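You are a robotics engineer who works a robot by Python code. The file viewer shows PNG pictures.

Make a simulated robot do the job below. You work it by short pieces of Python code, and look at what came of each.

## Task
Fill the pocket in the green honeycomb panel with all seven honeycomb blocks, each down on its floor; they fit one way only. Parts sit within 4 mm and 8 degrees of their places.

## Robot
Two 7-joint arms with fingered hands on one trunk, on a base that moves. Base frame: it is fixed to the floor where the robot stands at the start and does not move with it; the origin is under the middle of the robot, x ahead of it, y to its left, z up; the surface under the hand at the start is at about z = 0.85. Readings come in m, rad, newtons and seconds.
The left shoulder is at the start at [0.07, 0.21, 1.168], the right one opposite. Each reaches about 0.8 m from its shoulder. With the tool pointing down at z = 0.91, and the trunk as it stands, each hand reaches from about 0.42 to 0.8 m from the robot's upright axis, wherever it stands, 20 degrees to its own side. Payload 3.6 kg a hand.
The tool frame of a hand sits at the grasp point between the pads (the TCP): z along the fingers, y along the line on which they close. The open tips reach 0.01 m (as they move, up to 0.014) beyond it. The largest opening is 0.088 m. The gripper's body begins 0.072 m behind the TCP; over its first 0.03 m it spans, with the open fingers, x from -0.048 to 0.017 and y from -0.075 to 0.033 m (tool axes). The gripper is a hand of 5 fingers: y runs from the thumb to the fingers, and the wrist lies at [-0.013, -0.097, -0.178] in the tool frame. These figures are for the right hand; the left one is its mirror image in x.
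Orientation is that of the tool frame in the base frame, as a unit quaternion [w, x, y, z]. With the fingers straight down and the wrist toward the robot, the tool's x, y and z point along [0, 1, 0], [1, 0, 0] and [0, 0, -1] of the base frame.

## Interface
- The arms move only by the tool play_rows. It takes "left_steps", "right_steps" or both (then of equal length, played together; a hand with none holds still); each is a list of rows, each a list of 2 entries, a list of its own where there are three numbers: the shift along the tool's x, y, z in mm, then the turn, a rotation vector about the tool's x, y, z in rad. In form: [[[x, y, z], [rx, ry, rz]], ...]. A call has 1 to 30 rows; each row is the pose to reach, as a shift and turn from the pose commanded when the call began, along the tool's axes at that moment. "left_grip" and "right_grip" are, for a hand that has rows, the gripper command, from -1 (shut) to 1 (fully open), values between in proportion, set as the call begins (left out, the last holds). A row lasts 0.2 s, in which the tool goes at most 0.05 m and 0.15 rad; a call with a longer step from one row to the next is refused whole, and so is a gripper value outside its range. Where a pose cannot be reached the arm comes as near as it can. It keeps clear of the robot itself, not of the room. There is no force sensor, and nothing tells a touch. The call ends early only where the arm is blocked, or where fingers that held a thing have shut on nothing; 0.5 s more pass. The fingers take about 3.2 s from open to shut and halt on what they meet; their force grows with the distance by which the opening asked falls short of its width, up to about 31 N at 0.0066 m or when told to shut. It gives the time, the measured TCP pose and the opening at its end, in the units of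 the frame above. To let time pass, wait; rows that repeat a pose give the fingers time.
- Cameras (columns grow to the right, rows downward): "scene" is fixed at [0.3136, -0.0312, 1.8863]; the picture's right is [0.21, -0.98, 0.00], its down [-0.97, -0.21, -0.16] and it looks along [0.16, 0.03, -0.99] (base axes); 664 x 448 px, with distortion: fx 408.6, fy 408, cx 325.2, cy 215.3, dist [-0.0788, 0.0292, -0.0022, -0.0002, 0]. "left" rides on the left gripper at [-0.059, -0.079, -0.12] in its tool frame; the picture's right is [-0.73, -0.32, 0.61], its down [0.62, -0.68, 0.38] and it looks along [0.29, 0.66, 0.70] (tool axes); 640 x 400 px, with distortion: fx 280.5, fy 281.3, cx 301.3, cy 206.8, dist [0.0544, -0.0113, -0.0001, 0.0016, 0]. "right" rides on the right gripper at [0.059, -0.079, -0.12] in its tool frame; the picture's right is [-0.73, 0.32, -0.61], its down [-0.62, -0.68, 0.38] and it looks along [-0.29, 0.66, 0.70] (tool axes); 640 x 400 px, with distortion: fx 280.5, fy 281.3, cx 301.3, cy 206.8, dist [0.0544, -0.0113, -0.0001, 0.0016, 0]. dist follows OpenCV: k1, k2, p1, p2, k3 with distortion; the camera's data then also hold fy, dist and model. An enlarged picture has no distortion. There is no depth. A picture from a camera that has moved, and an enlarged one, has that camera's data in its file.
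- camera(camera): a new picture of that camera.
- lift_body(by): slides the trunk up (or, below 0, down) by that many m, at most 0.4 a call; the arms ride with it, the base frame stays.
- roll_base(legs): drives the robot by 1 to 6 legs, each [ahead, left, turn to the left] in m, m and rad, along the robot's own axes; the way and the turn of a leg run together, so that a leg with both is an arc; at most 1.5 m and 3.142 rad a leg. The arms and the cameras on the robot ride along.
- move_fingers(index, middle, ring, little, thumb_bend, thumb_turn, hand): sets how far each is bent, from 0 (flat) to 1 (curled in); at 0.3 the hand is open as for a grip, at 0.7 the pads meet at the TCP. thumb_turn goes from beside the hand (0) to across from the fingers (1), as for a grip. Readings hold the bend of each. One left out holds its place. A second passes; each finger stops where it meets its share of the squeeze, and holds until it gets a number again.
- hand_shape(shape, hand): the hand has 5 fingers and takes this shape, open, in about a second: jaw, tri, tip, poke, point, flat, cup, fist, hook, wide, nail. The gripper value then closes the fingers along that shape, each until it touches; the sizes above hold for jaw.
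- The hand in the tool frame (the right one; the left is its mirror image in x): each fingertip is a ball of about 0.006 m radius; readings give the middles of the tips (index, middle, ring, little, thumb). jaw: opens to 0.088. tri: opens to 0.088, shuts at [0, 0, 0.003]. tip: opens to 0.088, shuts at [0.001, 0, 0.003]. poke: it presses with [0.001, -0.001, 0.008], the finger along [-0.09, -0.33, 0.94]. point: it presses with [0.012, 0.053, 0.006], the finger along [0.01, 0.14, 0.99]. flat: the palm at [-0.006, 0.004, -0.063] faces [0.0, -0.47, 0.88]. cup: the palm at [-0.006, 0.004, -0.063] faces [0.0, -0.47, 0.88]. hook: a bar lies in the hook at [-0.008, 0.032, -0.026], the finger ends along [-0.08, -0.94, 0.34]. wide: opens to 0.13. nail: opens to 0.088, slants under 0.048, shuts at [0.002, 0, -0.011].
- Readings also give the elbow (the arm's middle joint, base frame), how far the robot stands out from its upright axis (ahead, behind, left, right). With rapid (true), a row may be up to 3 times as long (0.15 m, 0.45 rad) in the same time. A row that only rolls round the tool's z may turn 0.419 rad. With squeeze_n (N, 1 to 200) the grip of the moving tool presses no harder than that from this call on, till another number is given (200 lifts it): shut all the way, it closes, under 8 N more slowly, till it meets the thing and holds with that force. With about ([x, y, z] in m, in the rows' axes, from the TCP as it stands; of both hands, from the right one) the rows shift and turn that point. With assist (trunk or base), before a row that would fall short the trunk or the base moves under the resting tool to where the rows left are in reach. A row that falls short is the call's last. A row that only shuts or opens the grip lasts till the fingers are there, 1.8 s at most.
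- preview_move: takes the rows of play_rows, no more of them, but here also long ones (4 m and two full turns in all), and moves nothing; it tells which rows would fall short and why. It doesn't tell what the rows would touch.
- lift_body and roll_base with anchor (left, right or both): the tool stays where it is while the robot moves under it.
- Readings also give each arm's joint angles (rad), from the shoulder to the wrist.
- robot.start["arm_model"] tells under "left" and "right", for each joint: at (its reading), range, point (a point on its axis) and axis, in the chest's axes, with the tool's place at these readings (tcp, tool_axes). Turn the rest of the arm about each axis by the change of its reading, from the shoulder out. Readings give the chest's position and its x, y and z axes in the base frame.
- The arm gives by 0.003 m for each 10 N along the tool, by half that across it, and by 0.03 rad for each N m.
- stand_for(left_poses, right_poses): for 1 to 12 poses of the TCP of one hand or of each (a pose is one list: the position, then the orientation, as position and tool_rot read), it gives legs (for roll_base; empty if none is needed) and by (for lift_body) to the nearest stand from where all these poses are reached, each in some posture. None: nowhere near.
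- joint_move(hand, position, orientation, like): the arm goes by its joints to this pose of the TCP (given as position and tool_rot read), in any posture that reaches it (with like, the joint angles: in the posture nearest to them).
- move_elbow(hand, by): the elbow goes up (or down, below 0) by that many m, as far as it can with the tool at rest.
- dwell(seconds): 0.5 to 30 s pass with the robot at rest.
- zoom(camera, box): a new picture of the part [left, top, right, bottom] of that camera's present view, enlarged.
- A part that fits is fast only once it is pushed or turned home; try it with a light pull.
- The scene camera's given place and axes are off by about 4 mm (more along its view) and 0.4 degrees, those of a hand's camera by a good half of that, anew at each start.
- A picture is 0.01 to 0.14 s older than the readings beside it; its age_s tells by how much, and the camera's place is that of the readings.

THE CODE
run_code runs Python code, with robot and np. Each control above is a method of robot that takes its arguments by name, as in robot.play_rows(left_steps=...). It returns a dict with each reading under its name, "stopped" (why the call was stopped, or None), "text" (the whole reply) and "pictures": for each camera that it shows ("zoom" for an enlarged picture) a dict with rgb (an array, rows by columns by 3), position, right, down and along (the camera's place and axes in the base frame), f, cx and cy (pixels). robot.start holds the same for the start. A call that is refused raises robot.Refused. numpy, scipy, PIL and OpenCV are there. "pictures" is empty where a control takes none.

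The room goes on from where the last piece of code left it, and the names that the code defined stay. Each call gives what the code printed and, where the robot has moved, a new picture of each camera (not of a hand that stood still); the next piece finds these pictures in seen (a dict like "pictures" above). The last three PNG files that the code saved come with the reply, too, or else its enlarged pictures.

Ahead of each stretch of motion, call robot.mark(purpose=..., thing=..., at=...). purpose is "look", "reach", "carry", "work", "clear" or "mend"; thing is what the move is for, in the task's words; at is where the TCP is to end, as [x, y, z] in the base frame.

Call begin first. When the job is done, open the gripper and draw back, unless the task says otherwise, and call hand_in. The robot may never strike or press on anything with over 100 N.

Request:
begin()

```text
The code runs in /workdir/runs/start0.
time: 0.0
left_position: [0.5056, 0.2116, 1.1124]
left_tool_rot: [0.001, 0.706, 0.708, -0.001]
left_finger_gap: 0.0878
left_shape: jaw
left_bend: [0.3, 0.3, 0.3, 0.3, 0.3, 0.97]
left_fingertips: [[-0.0049, 0.0485, 0.0023], [0.0089, 0.0497, 0.0038], [0.0233, 0.0501, 0.0005], [0.0365, 0.0487, -0.0159], [-0.0002, -0.0504, 0.001]]
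left_joint angles: [1.937, 1.033, -1.588, 2.061, 1.319, -1.414, 1.052]
left_elbow: [0.2396, 0.4605, 1.2326]
right_position: [0.5501, -0.1452, 1.1475]
right_tool_rot: [-0.001, 0.707, 0.707, -0.001]
right_finger_gap: 0.0876
right_shape: jaw
right_bend: [0.3, 0.3, 0.3, 0.3, 0.3, 0.97]
right_fingertips: [[0.0043, 0.0488, 0.0026], [-0.0093, 0.0499, 0.0032], [-0.0233, 0.0489, 0.0002], [-0.0361, 0.0483, -0.0163], [0.0004, -0.0504, 0.0005]]
right_joint angles: [2.016, 0.752, -1.634, 1.815, -1.766, 1.414, -2.058]
right_elbow: [0.2932, -0.3974, 1.2717]
trunk travel left (down, up): [-0.704, 0.236]
robot x, y, heading: [0.0029, 0.0008, -0.0]
stands out: [0.614, 0.267, 0.523, 0.463]
chest position: [0.0026, 0.0006, 1.1674]
chest axes: [[1.0, 0.0, -0.0028], [0.0, 1.0, -0.0003], [0.0028, 0.0003, 1.0]]
at 0 s; pictures: scene, right, left
```

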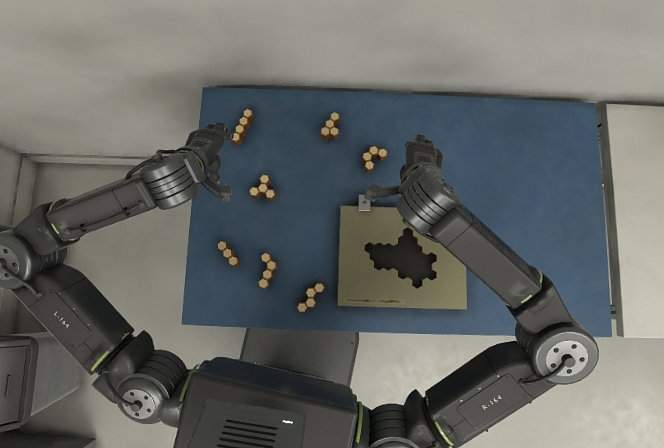

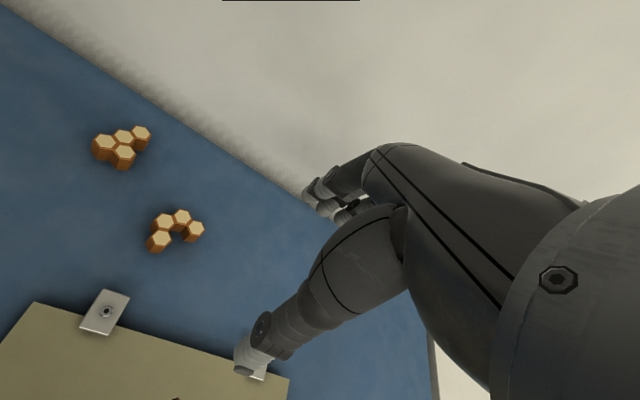

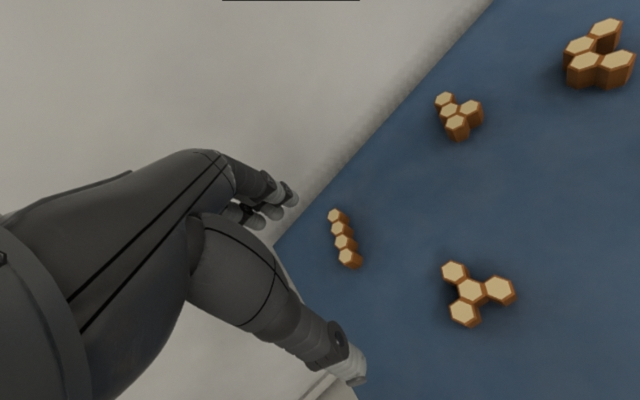

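```python
import numpy as np, cv2, json
from PIL import Image
S=robot.start
print(S.keys())
print(S['text'] if 'text' in S else '')
for k,v in S['pictures'].items():
    print(k,{a:(b if a!='rgb' else b.shape) for a,b in v.items()})
print(json.dumps(S['arm_model'],default=lambda x:np.array(x).tolist()))
z1=robot.zoom(camera='scene',box=[330,190,480,320])
print(z1['text']); print({a:(b if a!='rgb' else b.shape) for a,b in z1['pictures']['zoom'].items()})
z2=robot.zoom(camera='scene',box=[205,225,335,325])
z3=robot.zoom(camera='scene',box=[215,95,405,215])
```

```text
dict_keys(['stopped', 'text', 'time', 'left_position', 'left_tool_rot', 'left_finger_gap', 'left_shape', 'left_bend', 'left_fingertips', 'left_joint angles', 'left_elbow', 'right_position', 'right_tool_rot', 'right_finger_gap', 'right_shape', 'right_bend', 'right_fingertips', 'right_joint angles', 'right_elbow', 'trunk travel left (down, up)', 'robot x, y, heading', 'stands out', 'chest position', 'chest axes', 'pictures', 'arm_model'])
time: 0.0
left_position: [0.5056, 0.2116, 1.1124]
left_tool_rot: [0.001, 0.706, 0.708, -0.001]
left_finger_gap: 0.0878
left_shape: jaw
left_bend: [0.3, 0.3, 0.3, 0.3, 0.3, 0.97]
left_fingertips: [[-0.0049, 0.0485, 0.0023], [0.0089, 0.0497, 0.0038], [0.0233, 0.0501, 0.0005], [0.0365, 0.0487, -0.0159], [-0.0002, -0.0504, 0.001]]
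left_joint angles: [1.937, 1.033, -1.588, 2.061, 1.319, -1.414, 1.052]
left_elbow: [0.2396, 0.4605, 1.2326]
right_position: [0.5501, -0.1452, 1.1475]
right_tool_rot: [-0.001, 0.707, 0.707, -0.001]
right_finger_gap: 0.0876
right_shape: jaw
right_bend: [0.3, 0.3, 0.3, 0.3, 0.3, 0.97]
right_fingertips: [[0.0043, 0.0488, 0.0026], [-0.0093, 0.0499, 0.0032], [-0.0233, 0.0489, 0.0002], [-0.0361, 0.0483, -0.0163], [0.0004, -0.0504, 0.0005]]
right_joint angles: [2.016, 0.752, -1.634, 1.815, -1.766, 1.414, -2.058]
right_elbow: [0.2932, -0.3974, 1.2717]
trunk travel left (down, up): [-0.704, 0.236]
robot x, y, heading: [0.0029, 0.0008, -0.0]
stands out: [0.614, 0.267, 0.523, 0.463]
chest position: [0.0026, 0.0006, 1.1674]
chest axes: [[1.0, 0.0, -0.0028], [0.0, 1.0, -0.0003], [0.0028, 0.0003, 1.0]]
scene {'position': array([ 0.3136, -0.0312,  1.8863]), 'right': array([ 0.2084, -0.978 ,  0.    ]), 'down': array([-0.9654, -0.2057, -0.1603]), 'along': array([ 0.1568,  0.0334, -0.9871]), 'f': 408.6, 'cx': 325.2, 'cy': 215.3, 'fy': 408.0, 'dist': array([-0.0788,  0.0292, -0.0022, -0.0002,  0.    ]), 'model': 'radial', 'age_s': 0.06, 'rgb': (448, 664, 3)}
right {'position': array([ 0.4705, -0.0876,  1.2671]), 'right': array([ 0.3212, -0.7266,  0.6075]), 'down': array([-0.682 , -0.6225, -0.384 ]), 'along': array([ 0.6571, -0.2909, -0.6954]), 'f': 280.5, 'cx': 301.3, 'cy': 206.8, 'fy': 281.3, 'dist': array([ 0.0544, -0.0113, -0.0001,  0.0016,  0.    ]), 'model': 'radial', 'age_s': 0.033, 'rgb': (400, 640, 3)}
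left {'position': array([0.4276, 0.1531, 1.2321]), 'right': array([-0.3218, -0.7274, -0.606 ]), 'down': array([-0.6825,  0.6219, -0.384 ]), 'along': array([ 0.6563,  0.29  , -0.6966]), 'f': 280.5, 'cx': 301.3, 'cy': 206.8, 'fy': 281.3, 'dist': array([ 0.0544, -0.0113, -0.0001,  0.0016,  0.    ]), 'model': 'radial', 'age_s': 0.03, 'rgb': (400, 640, 3)}
{"left": {"at": [1.93679, 1.03289, -1.58773, 2.06211, 1.31982, -1.41302, 1.05191], "range": [[-1.15192, 2.96706], [-0.40143, 2.56563], [-2.56563, 2.56563], [0.03491, 2.51327], [-2.86234, 2.86234], [-1.41372, 1.41372], [-3.00197, 3.00197]], "point": [[0.0667, 0.142, 0.0004], [0.0667, 0.2099, 0.0004], [0.1107, 0.289, 0.0174], [0.2368, 0.4585, 0.0657], [0.3054, 0.3936, 0.0905], [0.4017, 0.2239, 0.1244], [0.435, 0.2239, 0.0807]], "axis": [[0.0, -1.0, -0.0003], [-0.3605, -0.0003, 0.9328], [-0.4779, -0.8587, -0.185], [0.3469, 0.0089, -0.9379], [-0.4861, 0.8569, -0.1716], [-0.6908, -0.4971, -0.5251], [-0.605, -0.0003, 0.7962]], "slides": [false, false, false, false, false, false, false], "tcp": [0.4993, 0.2113, -0.053], "tool_axes": [[-0.0013, 1.0, -0.0006], [1.0, 0.0013, 0.004], [0.004, -0.0006, -1.0]]}, "right": {"at": [2.01516, 0.75171, -1.6338, 1.81532, -1.76558, 1.41284, -2.05687], "range": [[-1.15192, 2.96706], [-0.40143, 2.56563], [-2.56563, 2.56563], [0.03491, 2.51327], [-2.86234, 2.86234], [-1.41372, 1.41372], [-3.00197, 3.00197]], "point": [[0.0667, -0.1427, 0.0003], [0.0667, -0.2106, 0.0003], [0.1273, -0.2735, 0.0293], [0.2875, -0.3989, 0.104], [0.3538, -0.3317, 0.1291], [0.4455, -0.1589, 0.1597], [0.4788, -0.1589, 0.1159]], "axis": [[0.0, -1.0, -0.0003], [0.4324, 0.0003, -0.9017], [0.6588, -0.6829, 0.3157], [-0.3928, 0.0457, 0.9185], [0.4631, 0.8727, 0.1546], [-0.7034, 0.4681, -0.5348], [0.6053, 0.0, -0.796]], "slides":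 [false, false, false, false, false, false, false], "tcp": [0.5431, -0.1463, -0.0177], "tool_axes": [[0.0008, 1.0, 0.0006], [1.0, -0.0008, 0.0043], [0.0043, 0.0006, -1.0]]}}
3.38 times; it has an f, cx and cy of its own
{'position': array([ 0.3136, -0.0312,  1.8863]), 'right': array([ 0.2084, -0.978 ,  0.    ]), 'down': array([-0.9654, -0.2057, -0.1603]), 'along': array([ 0.1568,  0.0334, -0.9871]), 'f': 1379.8, 'cx': 57.8, 'cy': 86.0, 'age_s': 0.06, 'rgb': (447, 664, 3)}
at 0 s; pictures: 002_zoom.png, 003_zoom.png, 004_zoom.png
```

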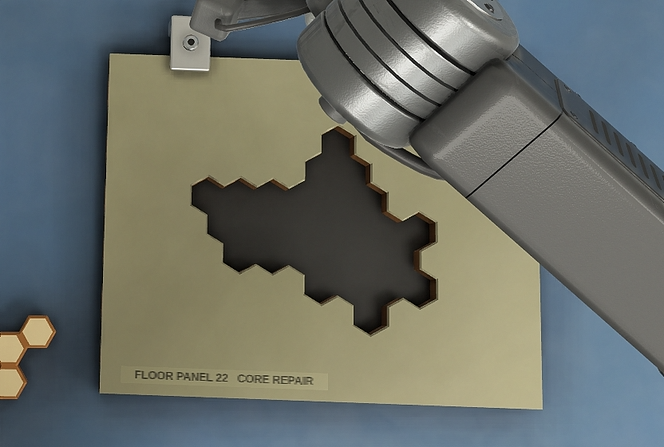

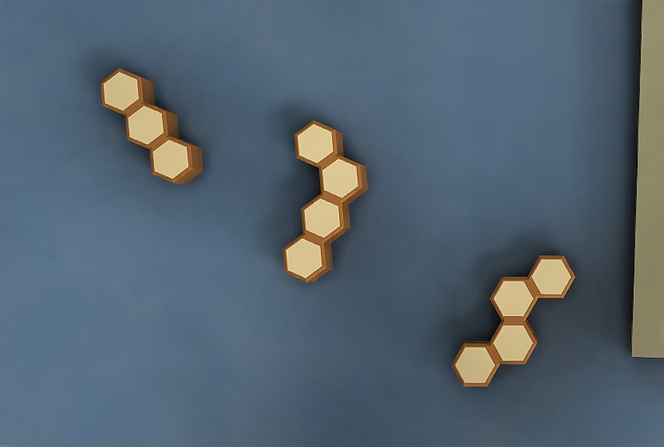

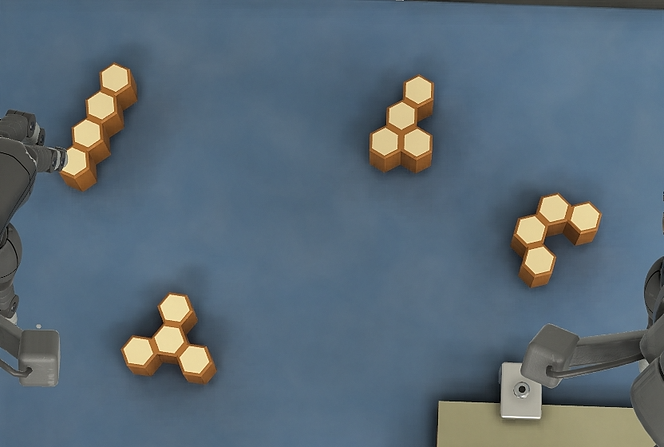

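```python
def zm(cam,cx,cy,w):
    H,W=(448,664) if cam=='scene' else (400,640)
    h=w*H/W
    l=min(max(cx-w/2,0),W-w); t=min(max(cy-h/2,0),H-h)
    return robot.zoom(camera=cam,box=[l,t,l+w,t+h])['pictures']['zoom']
Z={}
for n,(cx,cy) in dict(bar4=(243,125),pistol=(330,126),arch=(374,157),prop=(263,187),bar3=(228,253),worm=(267,271),wave=(311,297),pocket=(401,257)).items():
    Z[n]=zm('scene',cx,cy,110)
ZL={n:zm('left',*c) for n,c in dict(bar4=(343,240,130),pistol=(458,116,130),arch=(595,55,150),prop=(477,293,140)).items()}
ZR={n:zm('right',*c) for n,c in dict(pistol=(122,147,130),arch=(175,231,130),clamp=(90,320,180)).items()}
def mont(ims,cols):
    h=max(i.shape[0] for i in ims); w=max(i.shape[1] for i in ims)
    rows=(len(ims)+cols-1)//cols
    M=np.zeros((rows*h,cols*w,3),np.uint8)
    for k,i in enumerate(ims):
        M[(k//cols)*h:(k//cols)*h+i.shape[0],(k%cols)*w:(k%cols)*w+i.shape[1]]=i
    return M
def save(a,n): Image.fromarray(a).save(n)
save(mont([Z[n]['rgb'] for n in Z],3),'a.png')
save(mont([p['rgb'] for p in list(ZL.values())+list(ZR.values())],3),'b.png')
save(cv2.resize(Z['pocket']['rgb'],None,fx=2,fy=2,interpolation=cv2.INTER_CUBIC),'c.png')
```

```text
at 0 s; pictures: a.png, b.png, c.png
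```

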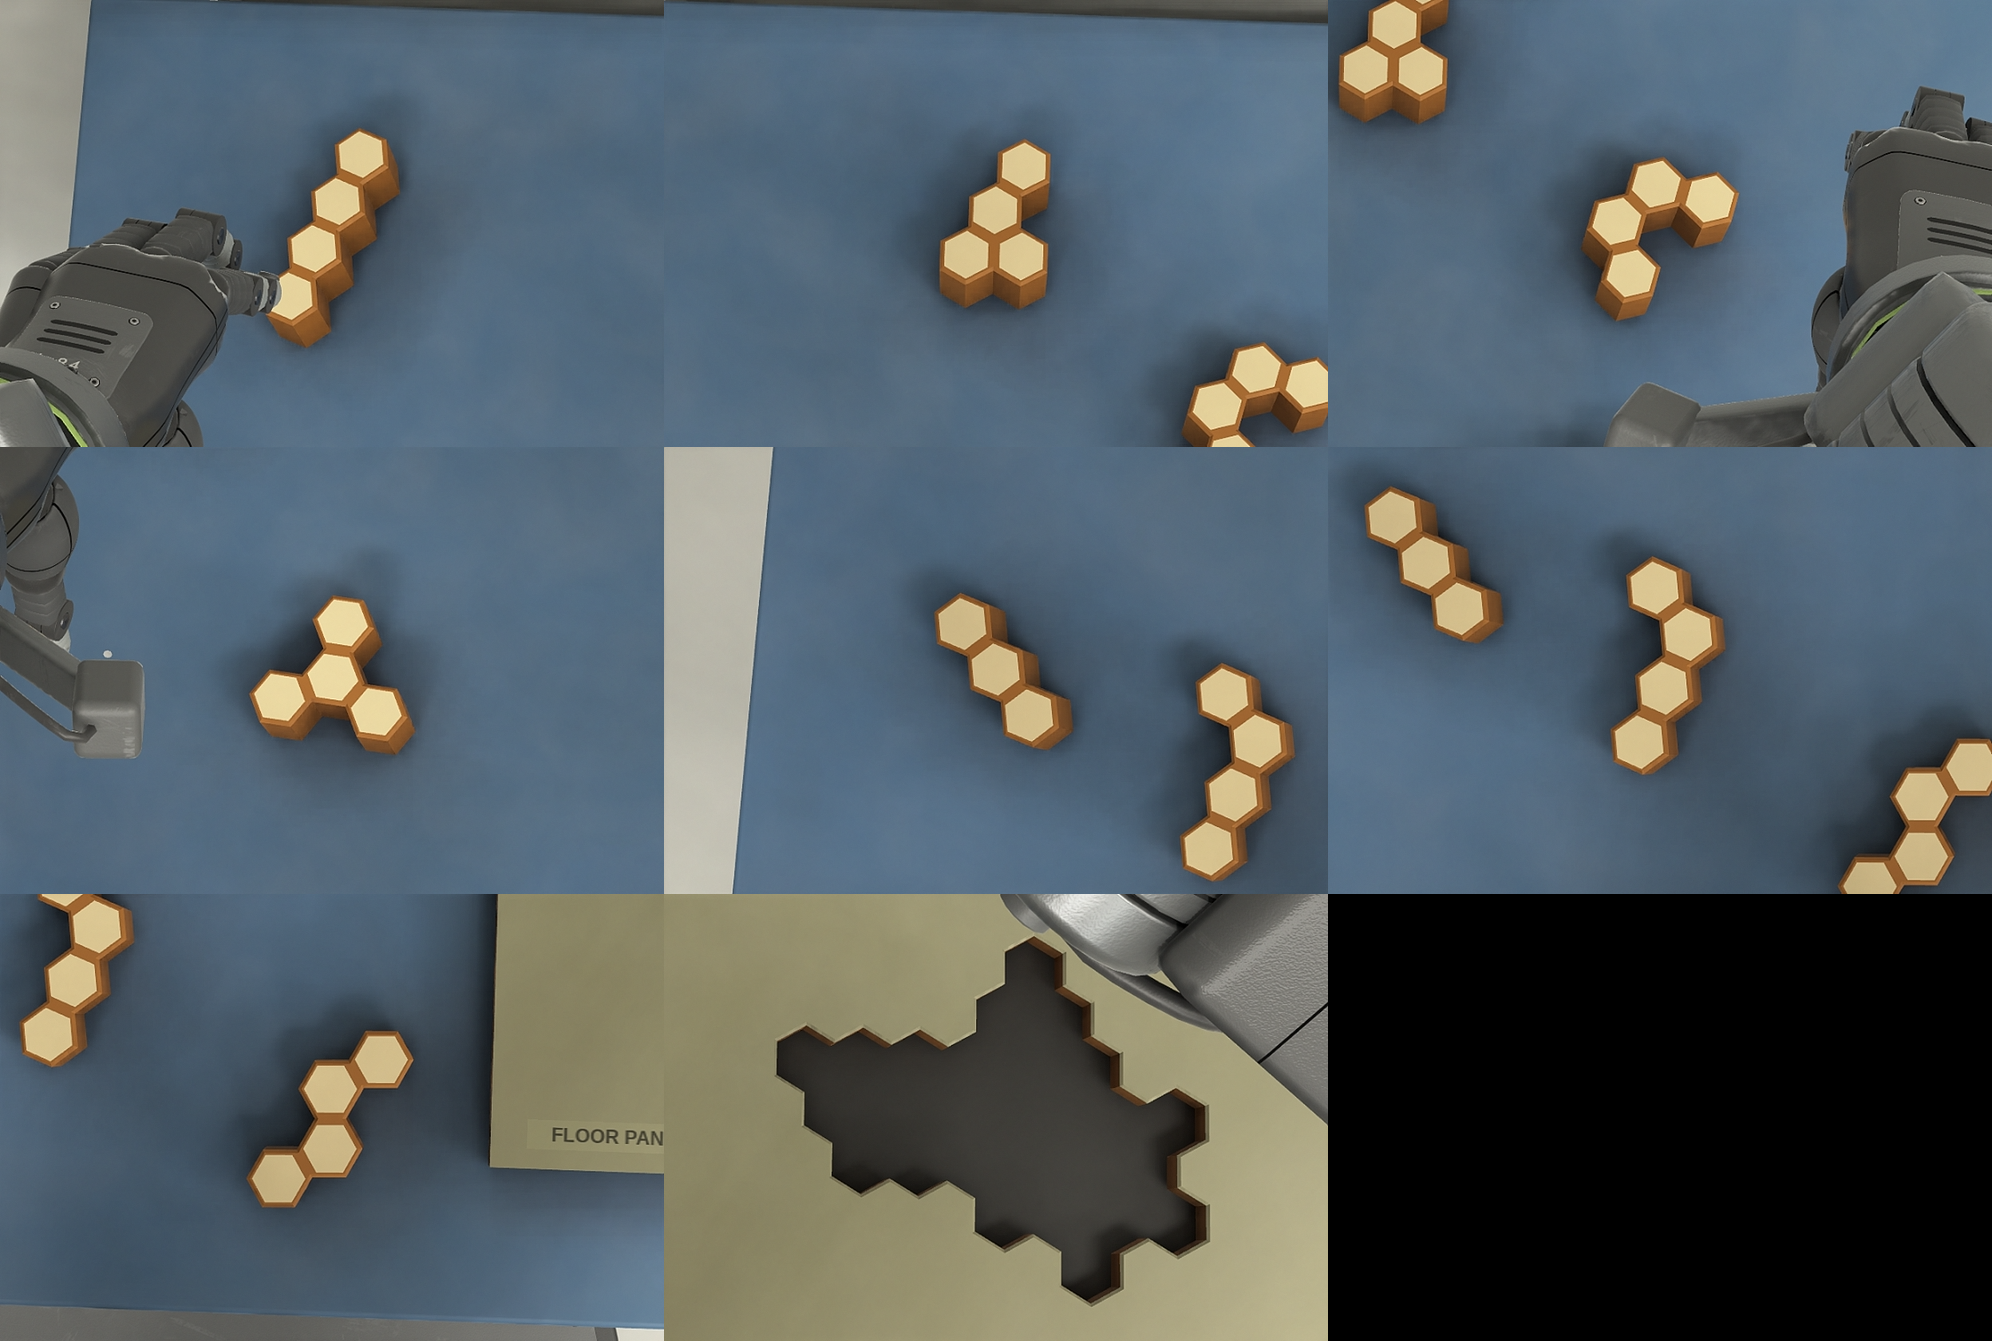

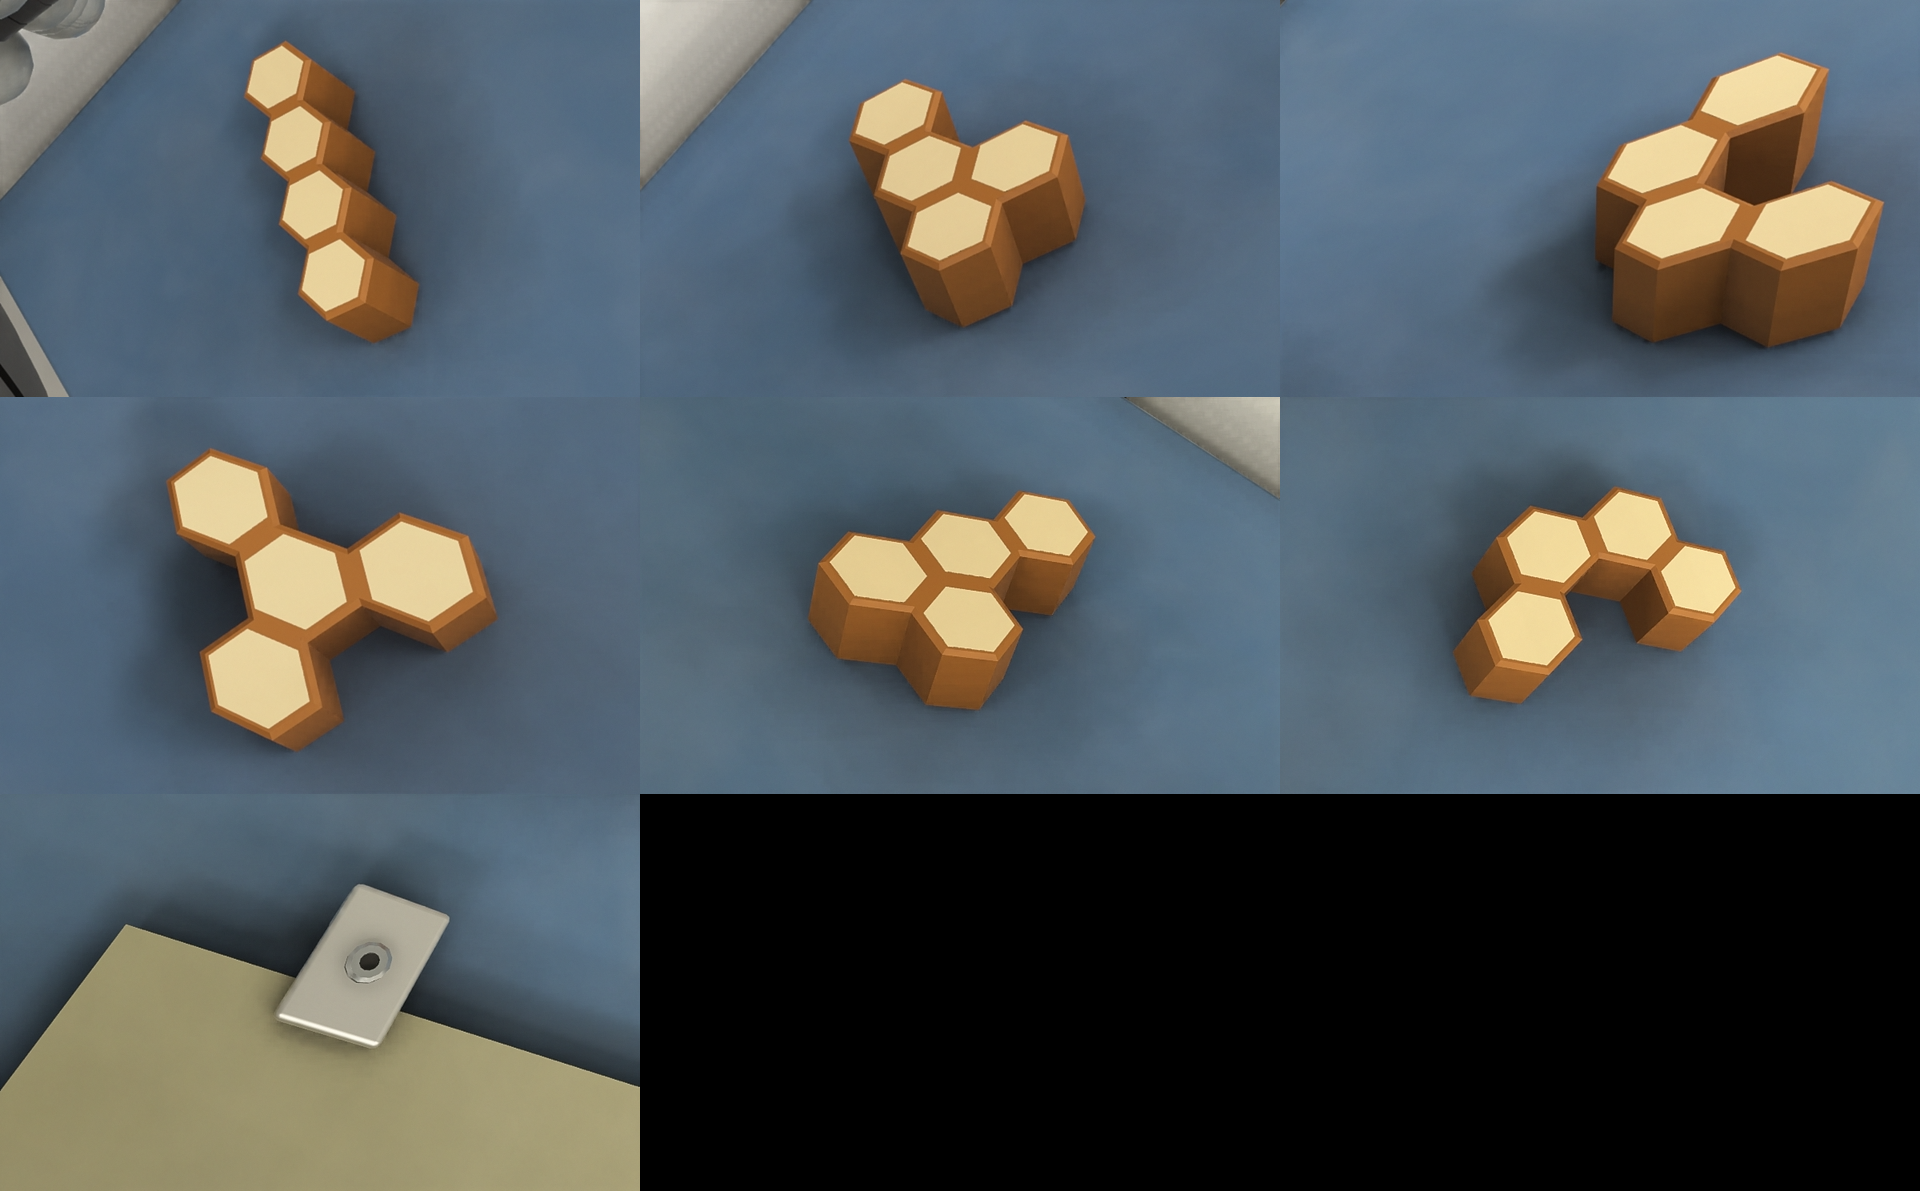

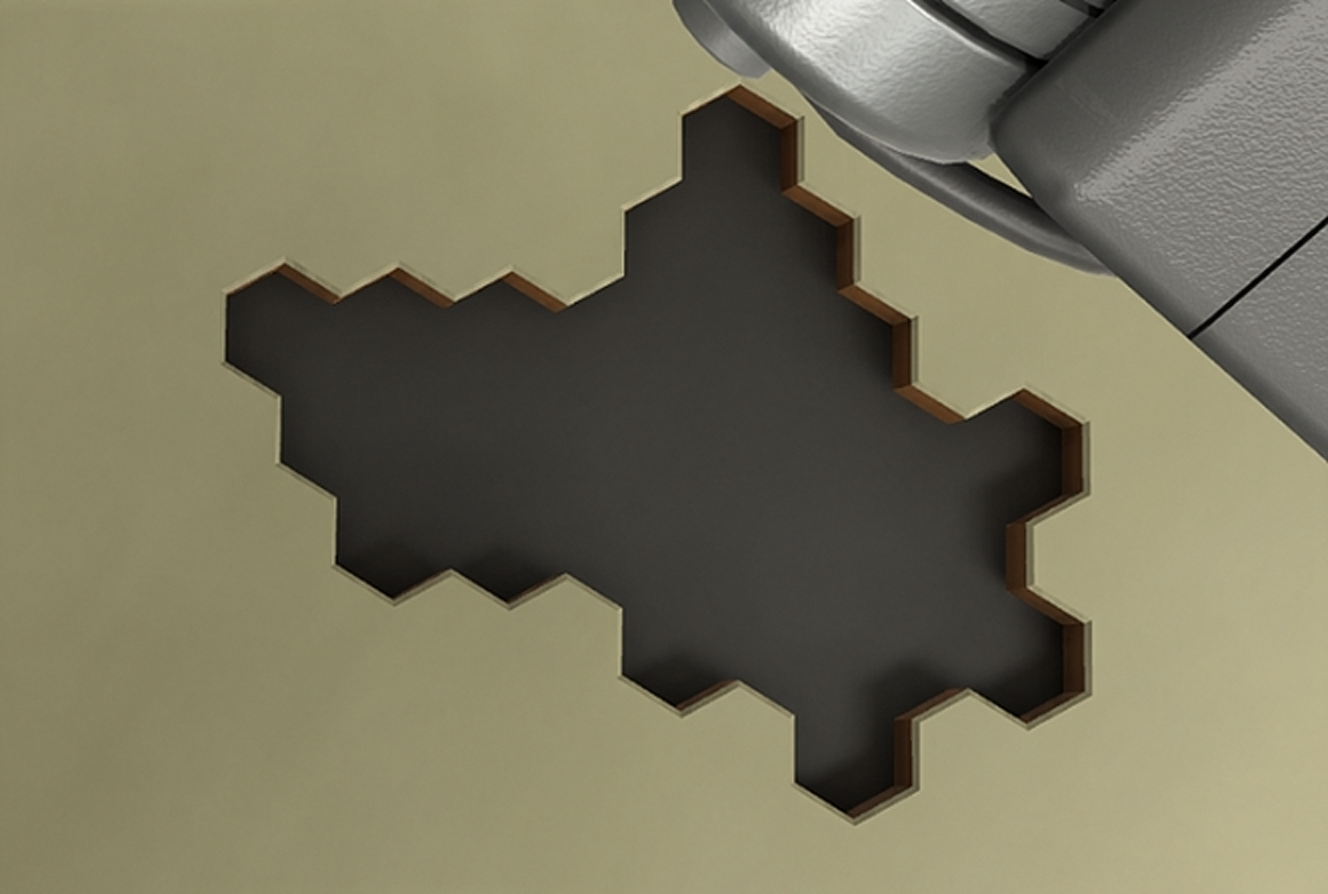

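```python
from scipy import ndimage as ndi
from scipy.optimize import least_squares
from scipy.spatial.transform import Rotation as Rot, Slerp
def camR(p):
    R=np.array([p['right'],p['down'],p['along']]).T
    u,s,vt=np.linalg.svd(R); return u@vt
def ray(p,uv):
    uv=np.atleast_2d(np.array(uv,float))
    if 'dist' in p and p.get('dist') is not None:
        K=np.array([[p['f'],0,p['cx']],[0,p.get('fy',p['f']),p['cy']],[0,0,1]])
        n=cv2.undistortPoints(uv.reshape(-1,1,2),K,np.array(p['dist'])).reshape(-1,2)
    else:
        n=np.c_[(uv[:,0]-p['cx'])/p['f'],(uv[:,1]-p['cy'])/p['f']]
    d=np.c_[n,np.ones(len(n))]@camR(p).T
    return d/np.linalg.norm(d,axis=1)[:,None]
def onz(p,uv,z):
    d=ray(p,uv); o=np.array(p['position'])
    return o+d*((z-o[2])/d[:,2])[:,None]
def proj(p,X):
    X=np.atleast_2d(X); c=(X-p['position'])@camR(p)
    if 'dist' in p and p.get('dist') is not None:
        K=np.array([[p['f'],0,p['cx']],[0,p.get('fy',p['f']),p['cy']],[0,0,1]])
        return cv2.projectPoints(c.reshape(-1,1,3),np.zeros(3),np.zeros(3),K,np.array(p['dist']))[0].reshape(-1,2)
    return np.c_[c[:,0]/c[:,2]*p['f']+p['cx'],c[:,1]/c[:,2]*p['f']+p['cy']]
def edge_refine(img,a,b,w=3.0,n=15,trim=0.2):
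    # returns subpixel points along edge a-b at max gradient
    a=np.array(a,float);b=np.array(b,float); t=b-a; L=np.linalg.norm(t); t/=L; nn=np.array([-t[1],t[0]])
    s=np.linspace(trim,1-trim,n); o=np.arange(-w,w+.01,0.25)
    P=a+s[:,None]*(b-a); G=P[:,None,:]+o[None,:,None]*nn
    V=ndi.map_coordinates(img,[G[...,1],G[...,0]],order=1,mode='nearest')
    g=np.abs(np.gradient(V,axis=1)); g=np.maximum(g-0.4*g.max(1,keepdims=True),0)
    off=(g*o).sum(1)/(g.sum(1)+1e-9)
    return P+off[:,None]*nn
def fitline(P):
    c=P.mean(0); u,s,vt=np.linalg.svd(P-c); n=vt[1]; return np.r_[n,-n@c]
def caps(p,minA=300):
    im=p['rgb'].astype(float); R,G,B=im[...,0],im[...,1],im[...,2]
    m=(R>150)&(G>0.82*R)&(B<0.85*R)&(B>0.5*R)&(R>G+6)
    m=ndi.binary_opening(m,iterations=2)
    lab,n=ndi.label(m); out=[]
    for i in range(1,n+1):
        mm=ndi.binary_fill_holes(lab==i).astype(np.uint8)
        if mm.sum()<minA or mm[0].any() or mm[-1].any() or mm[:,0].any() or mm[:,-1].any(): continue
        c=max(cv2.findContours(mm,cv2.RETR_EXTERNAL,cv2.CHAIN_APPROX_NONE)[0],key=len)
        h=cv2.convexHull(c); ap=None
        for e in np.linspace(0.01,0.06,20):
            a=cv2.approxPolyDP(h,e*cv2.arcLength(h,True),True)
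            if len(a)==6: ap=a.reshape(-1,2).astype(float);break
        if ap is None: continue
        for it in range(3):
            Ls=[fitline(edge_refine(G,ap[k],ap[(k+1)%6],w=3 if it==0 else 2)) for k in range(6)]
            ap=np.array([(lambda x:x[:2]/x[2])(np.cross(Ls[k-1],Ls[k])) for k in range(6)])
        out.append(ap)
    return out
for nm,D in (('S',Z),('L',ZL),('R',ZR)):
  for n,p in D.items():
    if n in('pocket','clamp'): continue
    for c in caps(p):
        W=onz(p,c,0.88); ctr=W.mean(0); r=np.linalg.norm(W-ctr,axis=1)
        ang=np.angle(np.mean(np.exp(6j*np.arctan2(W[:,1]-ctr[1],W[:,0]-ctr[0]))))/6
        print(nm,n,np.round(ctr[:2]*1000,1),np.round(r.mean()*1000,2),np.round(r.std()*1000,2),round(np.degrees(ang),1))
```

```text
S bar4 [696.7 258.7] 10.93 0.04 18.0
S bar4 [673.3 263.6] 10.91 0.04 18.0
S bar4 [649.9 268.5] 10.91 0.05 18.2
S bar4 [627.3 272.6] 10.48 0.61 18.1
S pistol [734.9  33.3] 10.91 0.05 9.8
S pistol [712.5  41.4] 10.92 0.1 10.2
S pistol [690.   49.5] 10.92 0.09 10.1
S pistol [694.2  26. ] 10.91 0.06 10.3
S pistol [665.4 -83.6] 10.92 0.03 -4.3
S pistol [645.6 -70.2] 10.91 0.03 -3.9
S arch [712.4  41.5] 10.92 0.05 9.9
S arch [689.9  49.5] 10.9 0.12 10.3
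S arch [694.1  26. ] 10.92 0.11 10.0
S arch [665.3 -83.4] 10.9 0.05 -4.3
S arch [ 663.6 -107.2] 10.91 0.04 -4.1
S arch [645.6 -70. ] 10.9 0.05 -4.0
S arch [624.1 -80.5] 10.91 0.03 -4.3
S prop [533.  173.3] 10.93 0.03 -26.6
S prop [509.1 171.9] 10.91 0.04 -26.5
S prop [496.  191.8] 10.94 0.04 -26.6
S prop [498.4 150.5] 10.94 0.03 -26.6
S bar3 [345.6 237.9] 10.93 0.04 19.6
S bar3 [330.  219.6] 10.92 0.02 19.9
S bar3 [339.8 124.4] 10.91 0.03 18.2
S bar3 [314.6 201.4] 10.94 0.02 20.0
S bar3 [324.  106.5] 10.91 0.03 18.8
S bar3 [300.5 111.2] 10.91 0.02 18.5
S bar3 [277.1 116. ] 10.92 0.03 18.3
S worm [345.6 237.9] 10.93 0.05 19.9
S worm [330.1 219.6] 10.93 0.03 19.7
S worm [339.9 124.4] 10.92 0.03 18.3
S worm [314.7 201.4] 10.93 0.06 19.9
S worm [324.1 106.5] 10.91 0.05 18.7
S worm [300.7 111.3] 10.92 0.04 18.5
S worm [277.2 116. ] 10.93 0.05 18.5
S worm [279.9  -2.1] 10.88 0.03 -18.1
S worm [256.5  -7. ] 10.89 0.03 -18.3
S wave [324.  106.5] 10.92 0.02 18.6
S wave [300.6 111.2] 10.93 0.02 18.7
S wave [277.1 115.9] 10.92 0.03 18.5
S wave [295.7 -20. ] 10.91 0.03 -18.2
S wave [279.7  -2.1] 10.91 0.04 -18.3
S wave [256.3  -7. ] 10.94 0.04 -18.2
S wave [240.4  10.9] 10.89 0.02 -18.3
L bar4 [699.4 255.2] 11.14 0.01 18.5
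L bar4 [675.6 260.1] 11.13 0.04 18.4
L bar4 [651.8 264.9] 11.12 0.03 18.5
L bar4 [628.  269.8] 11.11 0.04 18.4
L pistol [739.8  27. ] 11.11 0.04 10.7
L pistol [698.5  19.3] 11.13 0.03 10.5
L pistol [716.9  35.1] 11.12 0.04 10.5
L pistol [694.   43.2] 11.1 0.08 10.4
L arch [ 668.3 -116.2] 11.09 0.04 -3.9
L arch [669.9 -92. ] 11.1 0.03 -3.9
L arch [628.  -89.2] 11.1 0.09 -4.1
L arch [649.7 -78.5] 11.09 0.02 -3.8
L prop [533.8 167.6] 11.07 0.01 -26.3
L prop [498.9 144.2] 11.06 0.02 -26.2
L prop [509.6 166. ] 11.07 0.02 -26.2
L prop [496.2 186.1] 11.07 0.02 -26.1
R pistol [740.8  27.8] 11.08 0.03 10.7
R pistol [718.1  35.8] 11.06 0.05 10.5
R pistol [695.2  43.9] 11.07 0.04 10.5
R pistol [699.6  20.1] 11.05 0.03 10.5
R arch [670.7 -90.6] 11.03 0.02 -4.1
R arch [650.7 -77.2] 11.02 0.01 -3.9
R arch [ 669.1 -114.7] 11.03 0.03 -3.8
R arch [629.  -87.8] 11.02 0.03 -4.1
at 0 s; pictures: none, as the robot has not moved
```

```python
approx=dict(
 bar4=[(696.7,258.7),(673.3,263.6),(649.9,268.5),(626.5,273.4)],
 pistol=[(734.9,33.3),(712.5,41.4),(690,49.5),(694.2,26)],
 arch=[(663.6,-107.2),(665.3,-83.4),(645.6,-70),(624.1,-80.5)],
 prop=[(509.1,171.9),(533,173.3),(496,191.8),(498.4,150.5)],
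 bar3=[(345.6,237.9),(330,219.6),(314.6,201.4)],
 worm=[(339.9,124.4),(324.1,106.5),(300.7,111.3),(277.2,116)],
 wave=[(295.7,-20),(279.7,-2.1),(256.3,-7),(240.4,10.9)])
A2=np.array([[1,0.5],[0,np.sqrt(3)/2]])
def r2(a): return np.array([[np.cos(a),-np.sin(a)],[np.sin(a),np.cos(a)]])
shape={};pose0={}
for n,c in approx.items():
    c=np.array(c)/1000; d=c[1]-c[0]; th=np.arctan2(d[1],d[0])
    ax=np.round((c-c[0])@r2(th)@np.linalg.inv(A2).T/0.0239).astype(int)
    shape[n]=ax; pose0[n]=np.r_[c[0],th]; print(n,ax.tolist(),np.degrees(th))
names=list(shape)
hexang=np.radians(30+60*np.arange(6)); HEX=np.c_[np.cos(hexang),np.sin(hexang)]
def cells(n,ps,pitch): return ps[:2]+(shape[n]@A2.T*pitch)@r2(ps[2]).T
obs=[]
for cam,D in (('scene',Z),('left',ZL),('right',ZR)):
  for n,p in D.items():
    if n in('pocket','clamp'): continue
    for c in caps(p):
        W=onz(p,c,0.88); ctr=W.mean(0)[:2]; r=np.linalg.norm(W[:,:2]-ctr,axis=1)
        if r.std()>0.0002: continue
        cc=ctr+(np.array([-0.003,0.006]) if cam!='scene' else 0)
        d=np.linalg.norm(np.array(approx[n])/1000-cc,axis=1); i=d.argmin()
        if d[i]>0.008: continue
        ks=[np.argmax((HEX@r2(pose0[n][2]).T)@(w[:2]-ctr)) for w in W]
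        obs.append((cam,p,n,i,ks,c))
def adj(p,d):
    q=dict(p); R=camR(p); q['position']=np.array(p['position'])+R@d[:3]
    R2=R@Rot.from_rotvec(d[3:]).as_matrix(); q['right'],q['down'],q['along']=R2.T; return q
def res(x):
    dc=dict(scene=x[0:6],left=x[6:12],right=x[12:18]); zt,pitch,rc=x[18:21]; P=x[21:].reshape(-1,3); out=[]
    for cam,p,n,i,ks,c in obs:
        ps=P[names.index(n)]; X=cells(n,ps,pitch)[i]+rc*HEX[ks]@r2(ps[2]).T
        out.append(((proj(adj(p,dc[cam]),np.c_[X,np.full(6,zt)])-c)/0.3).ravel())
    out+= [x[0:3]/np.array([.003,.003,.005]),x[3:6]/0.005,x[6:9]/0.002,x[9:12]/0.003,x[12:15]/0.002,x[15:18]/0.003]
    return np.concatenate(out)
x0=np.r_[np.zeros(18),0.888,0.0237,0.0108,np.concatenate([pose0[n] for n in names])]
sol=least_squares(res,x0,x_scale=0.001); x=sol.x
cov=np.linalg.inv(sol.jac.T@sol.jac); sd=np.sqrt(np.diag(cov))
np.set_printoptions(precision=4,suppress=True,linewidth=150)
print(np.sqrt(np.mean(sol.fun**2))); print(x[:18].reshape(3,6)); print(x[18:21]*1000,sd[18:24]*1000)
DC=dict(scene=x[0:6],left=x[6:12],right=x[12:18]); ZT,PITCH,RC=x[18:21]
pose={n:x[21+3*i:24+3*i].copy() for i,n in enumerate(names)}
for n in names: print(n,pose[n][:2],np.degrees(pose[n][2]))
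# pocket cells in axial coords (image right = +q, image up = +r)
rows={0:[740],1:[683,797],2:[283,397,511,625,740,854],3:[340,454,568,682,797,911,1025],4:[395,510,625,740,854,968],5:[682,797,911,1027],6:[855]}
PC=[]
for j,xs in rows.items():
    r=3-j
    for xx in xs: PC.append((int(round((xx-682)/114.3-0.5*r)),r))
print(len(set(PC)),PC)
def rot60(a,k):
    a=np.array(a)
    for _ in range(k%6): a=np.c_[-a[:,1],a[:,0]+a[:,1]]
    return a
def solve(free,left,acc,out,mirror=False):
    if not left: out.append(dict(acc)); return
    c=min(free)
    for n in left:
        seen_=set()
        for k in range(6):
            a=rot60(shape[n],k)
            for i in range(len(a)):
                b=[tuple(int(u) for u in v) for v in a-a[i]+c]; fs=frozenset(b)
                if fs<=free and fs not in seen_:
                    seen_.add(fs); solve(free-fs,[m for m in left if m!=n],acc+[(n,(k,b))],out)
sols=[]; solve(frozenset(PC),names,[],sols); print(len(sols)); print(sols)
```

```text
bar4 [[0, 0], [1, 0], [2, 0], [3, 0]] 168.17305647712672
pistol [[0, 0], [1, 0], [2, 0], [1, 1]] 160.11964763535735
arch [[0, 0], [1, 0], [1, 1], [0, 2]] 85.91438322002504
prop [[0, 0], [1, 0], [-1, 1], [0, -1]] 3.3524072471030952
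bar3 [[0, 0], [1, 0], [2, 0]] -130.44623202084136
worm [[0, 0], [1, 0], [2, -1], [3, -2]] -131.43425047238136
wave [[0, 0], [1, 0], [1, 1], [2, 1]] 131.79208830444938
0.5215445111452655
[[ 0.0052  0.0015 -0.0025  0.0017  0.0011 -0.0046]
 [ 0.0005 -0.0006  0.0013  0.0002  0.0011  0.0018]
 [-0.0019 -0.0014 -0.0019 -0.0033 -0.0004 -0.0026]]
[884.189   23.8716  10.9067] [3.0254 0.1564 0.0716 2.2052 2.0517 2.0355]
bar4 [0.6961 0.2529] 168.35715859456906
pistol [0.7354 0.0282] 160.4721244153824
arch [ 0.6648 -0.1126] 86.14519360530822
prop [0.5092 0.1654] 3.6659348864077734
bar3 [0.3456 0.2305] -130.0473583596045
worm [0.3405 0.1173] -131.1739380619758
wave [ 0.2969 -0.027 ] 132.02674328324633
27 [(-1, 3), (-1, 2), (0, 2), (-4, 1), (-3, 1), (-2, 1), (-1, 1), (0, 1), (1, 1), (-3, 0), (-2, 0), (-1, 0), (0, 0), (1, 0), (2, 0), (3, 0), (-2, -1), (-1, -1), (0, -1), (1, -1), (2, -1), (3, -1), (1, -2), (2, -2), (3, -2), (4, -2), (3, -3)]
1
[{'bar3': (2, [(-2, -1), (-3, 0), (-4, 1)]), 'worm': (4, [(-1, 2), (-1, 1), (-2, 1), (-3, 1)]), 'wave': (2, [(1, -2), (0, -1), (-1, -1), (-2, 0)]), 'prop': (1, [(0, 0), (0, 1), (-1, 0), (1, -1)]), 'bar4': (2, [(2, 0), (1, 1), (0, 2), (-1, 3)]), 'arch': (5, [(1, 0), (2, -1), (3, -1), (3, 0)]), 'pistol': (3, [(4, -2), (3, -2), (2, -2), (3, -3)])}]
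at 0 s; pictures: none, as the robot has not moved
```

```python
SOL=sols[0]
def up(p,box,s):
    l,t,r,b=box
    return cv2.resize(p['rgb'][t:b,l:r],None,fx=s,fy=s,interpolation=cv2.INTER_CUBIC)
save(up(ZL['arch'],(290,30,630,370),4),'a.png')
save(up(Z['pocket'],(380,180,570,430),6),'b.png')
Z['panel']=zm('scene',365,210,110)
save(up(Z['panel'],(100,80,420,300),4),'c.png')
```

```text
at 0 s; pictures: a.png, b.png, c.png
```

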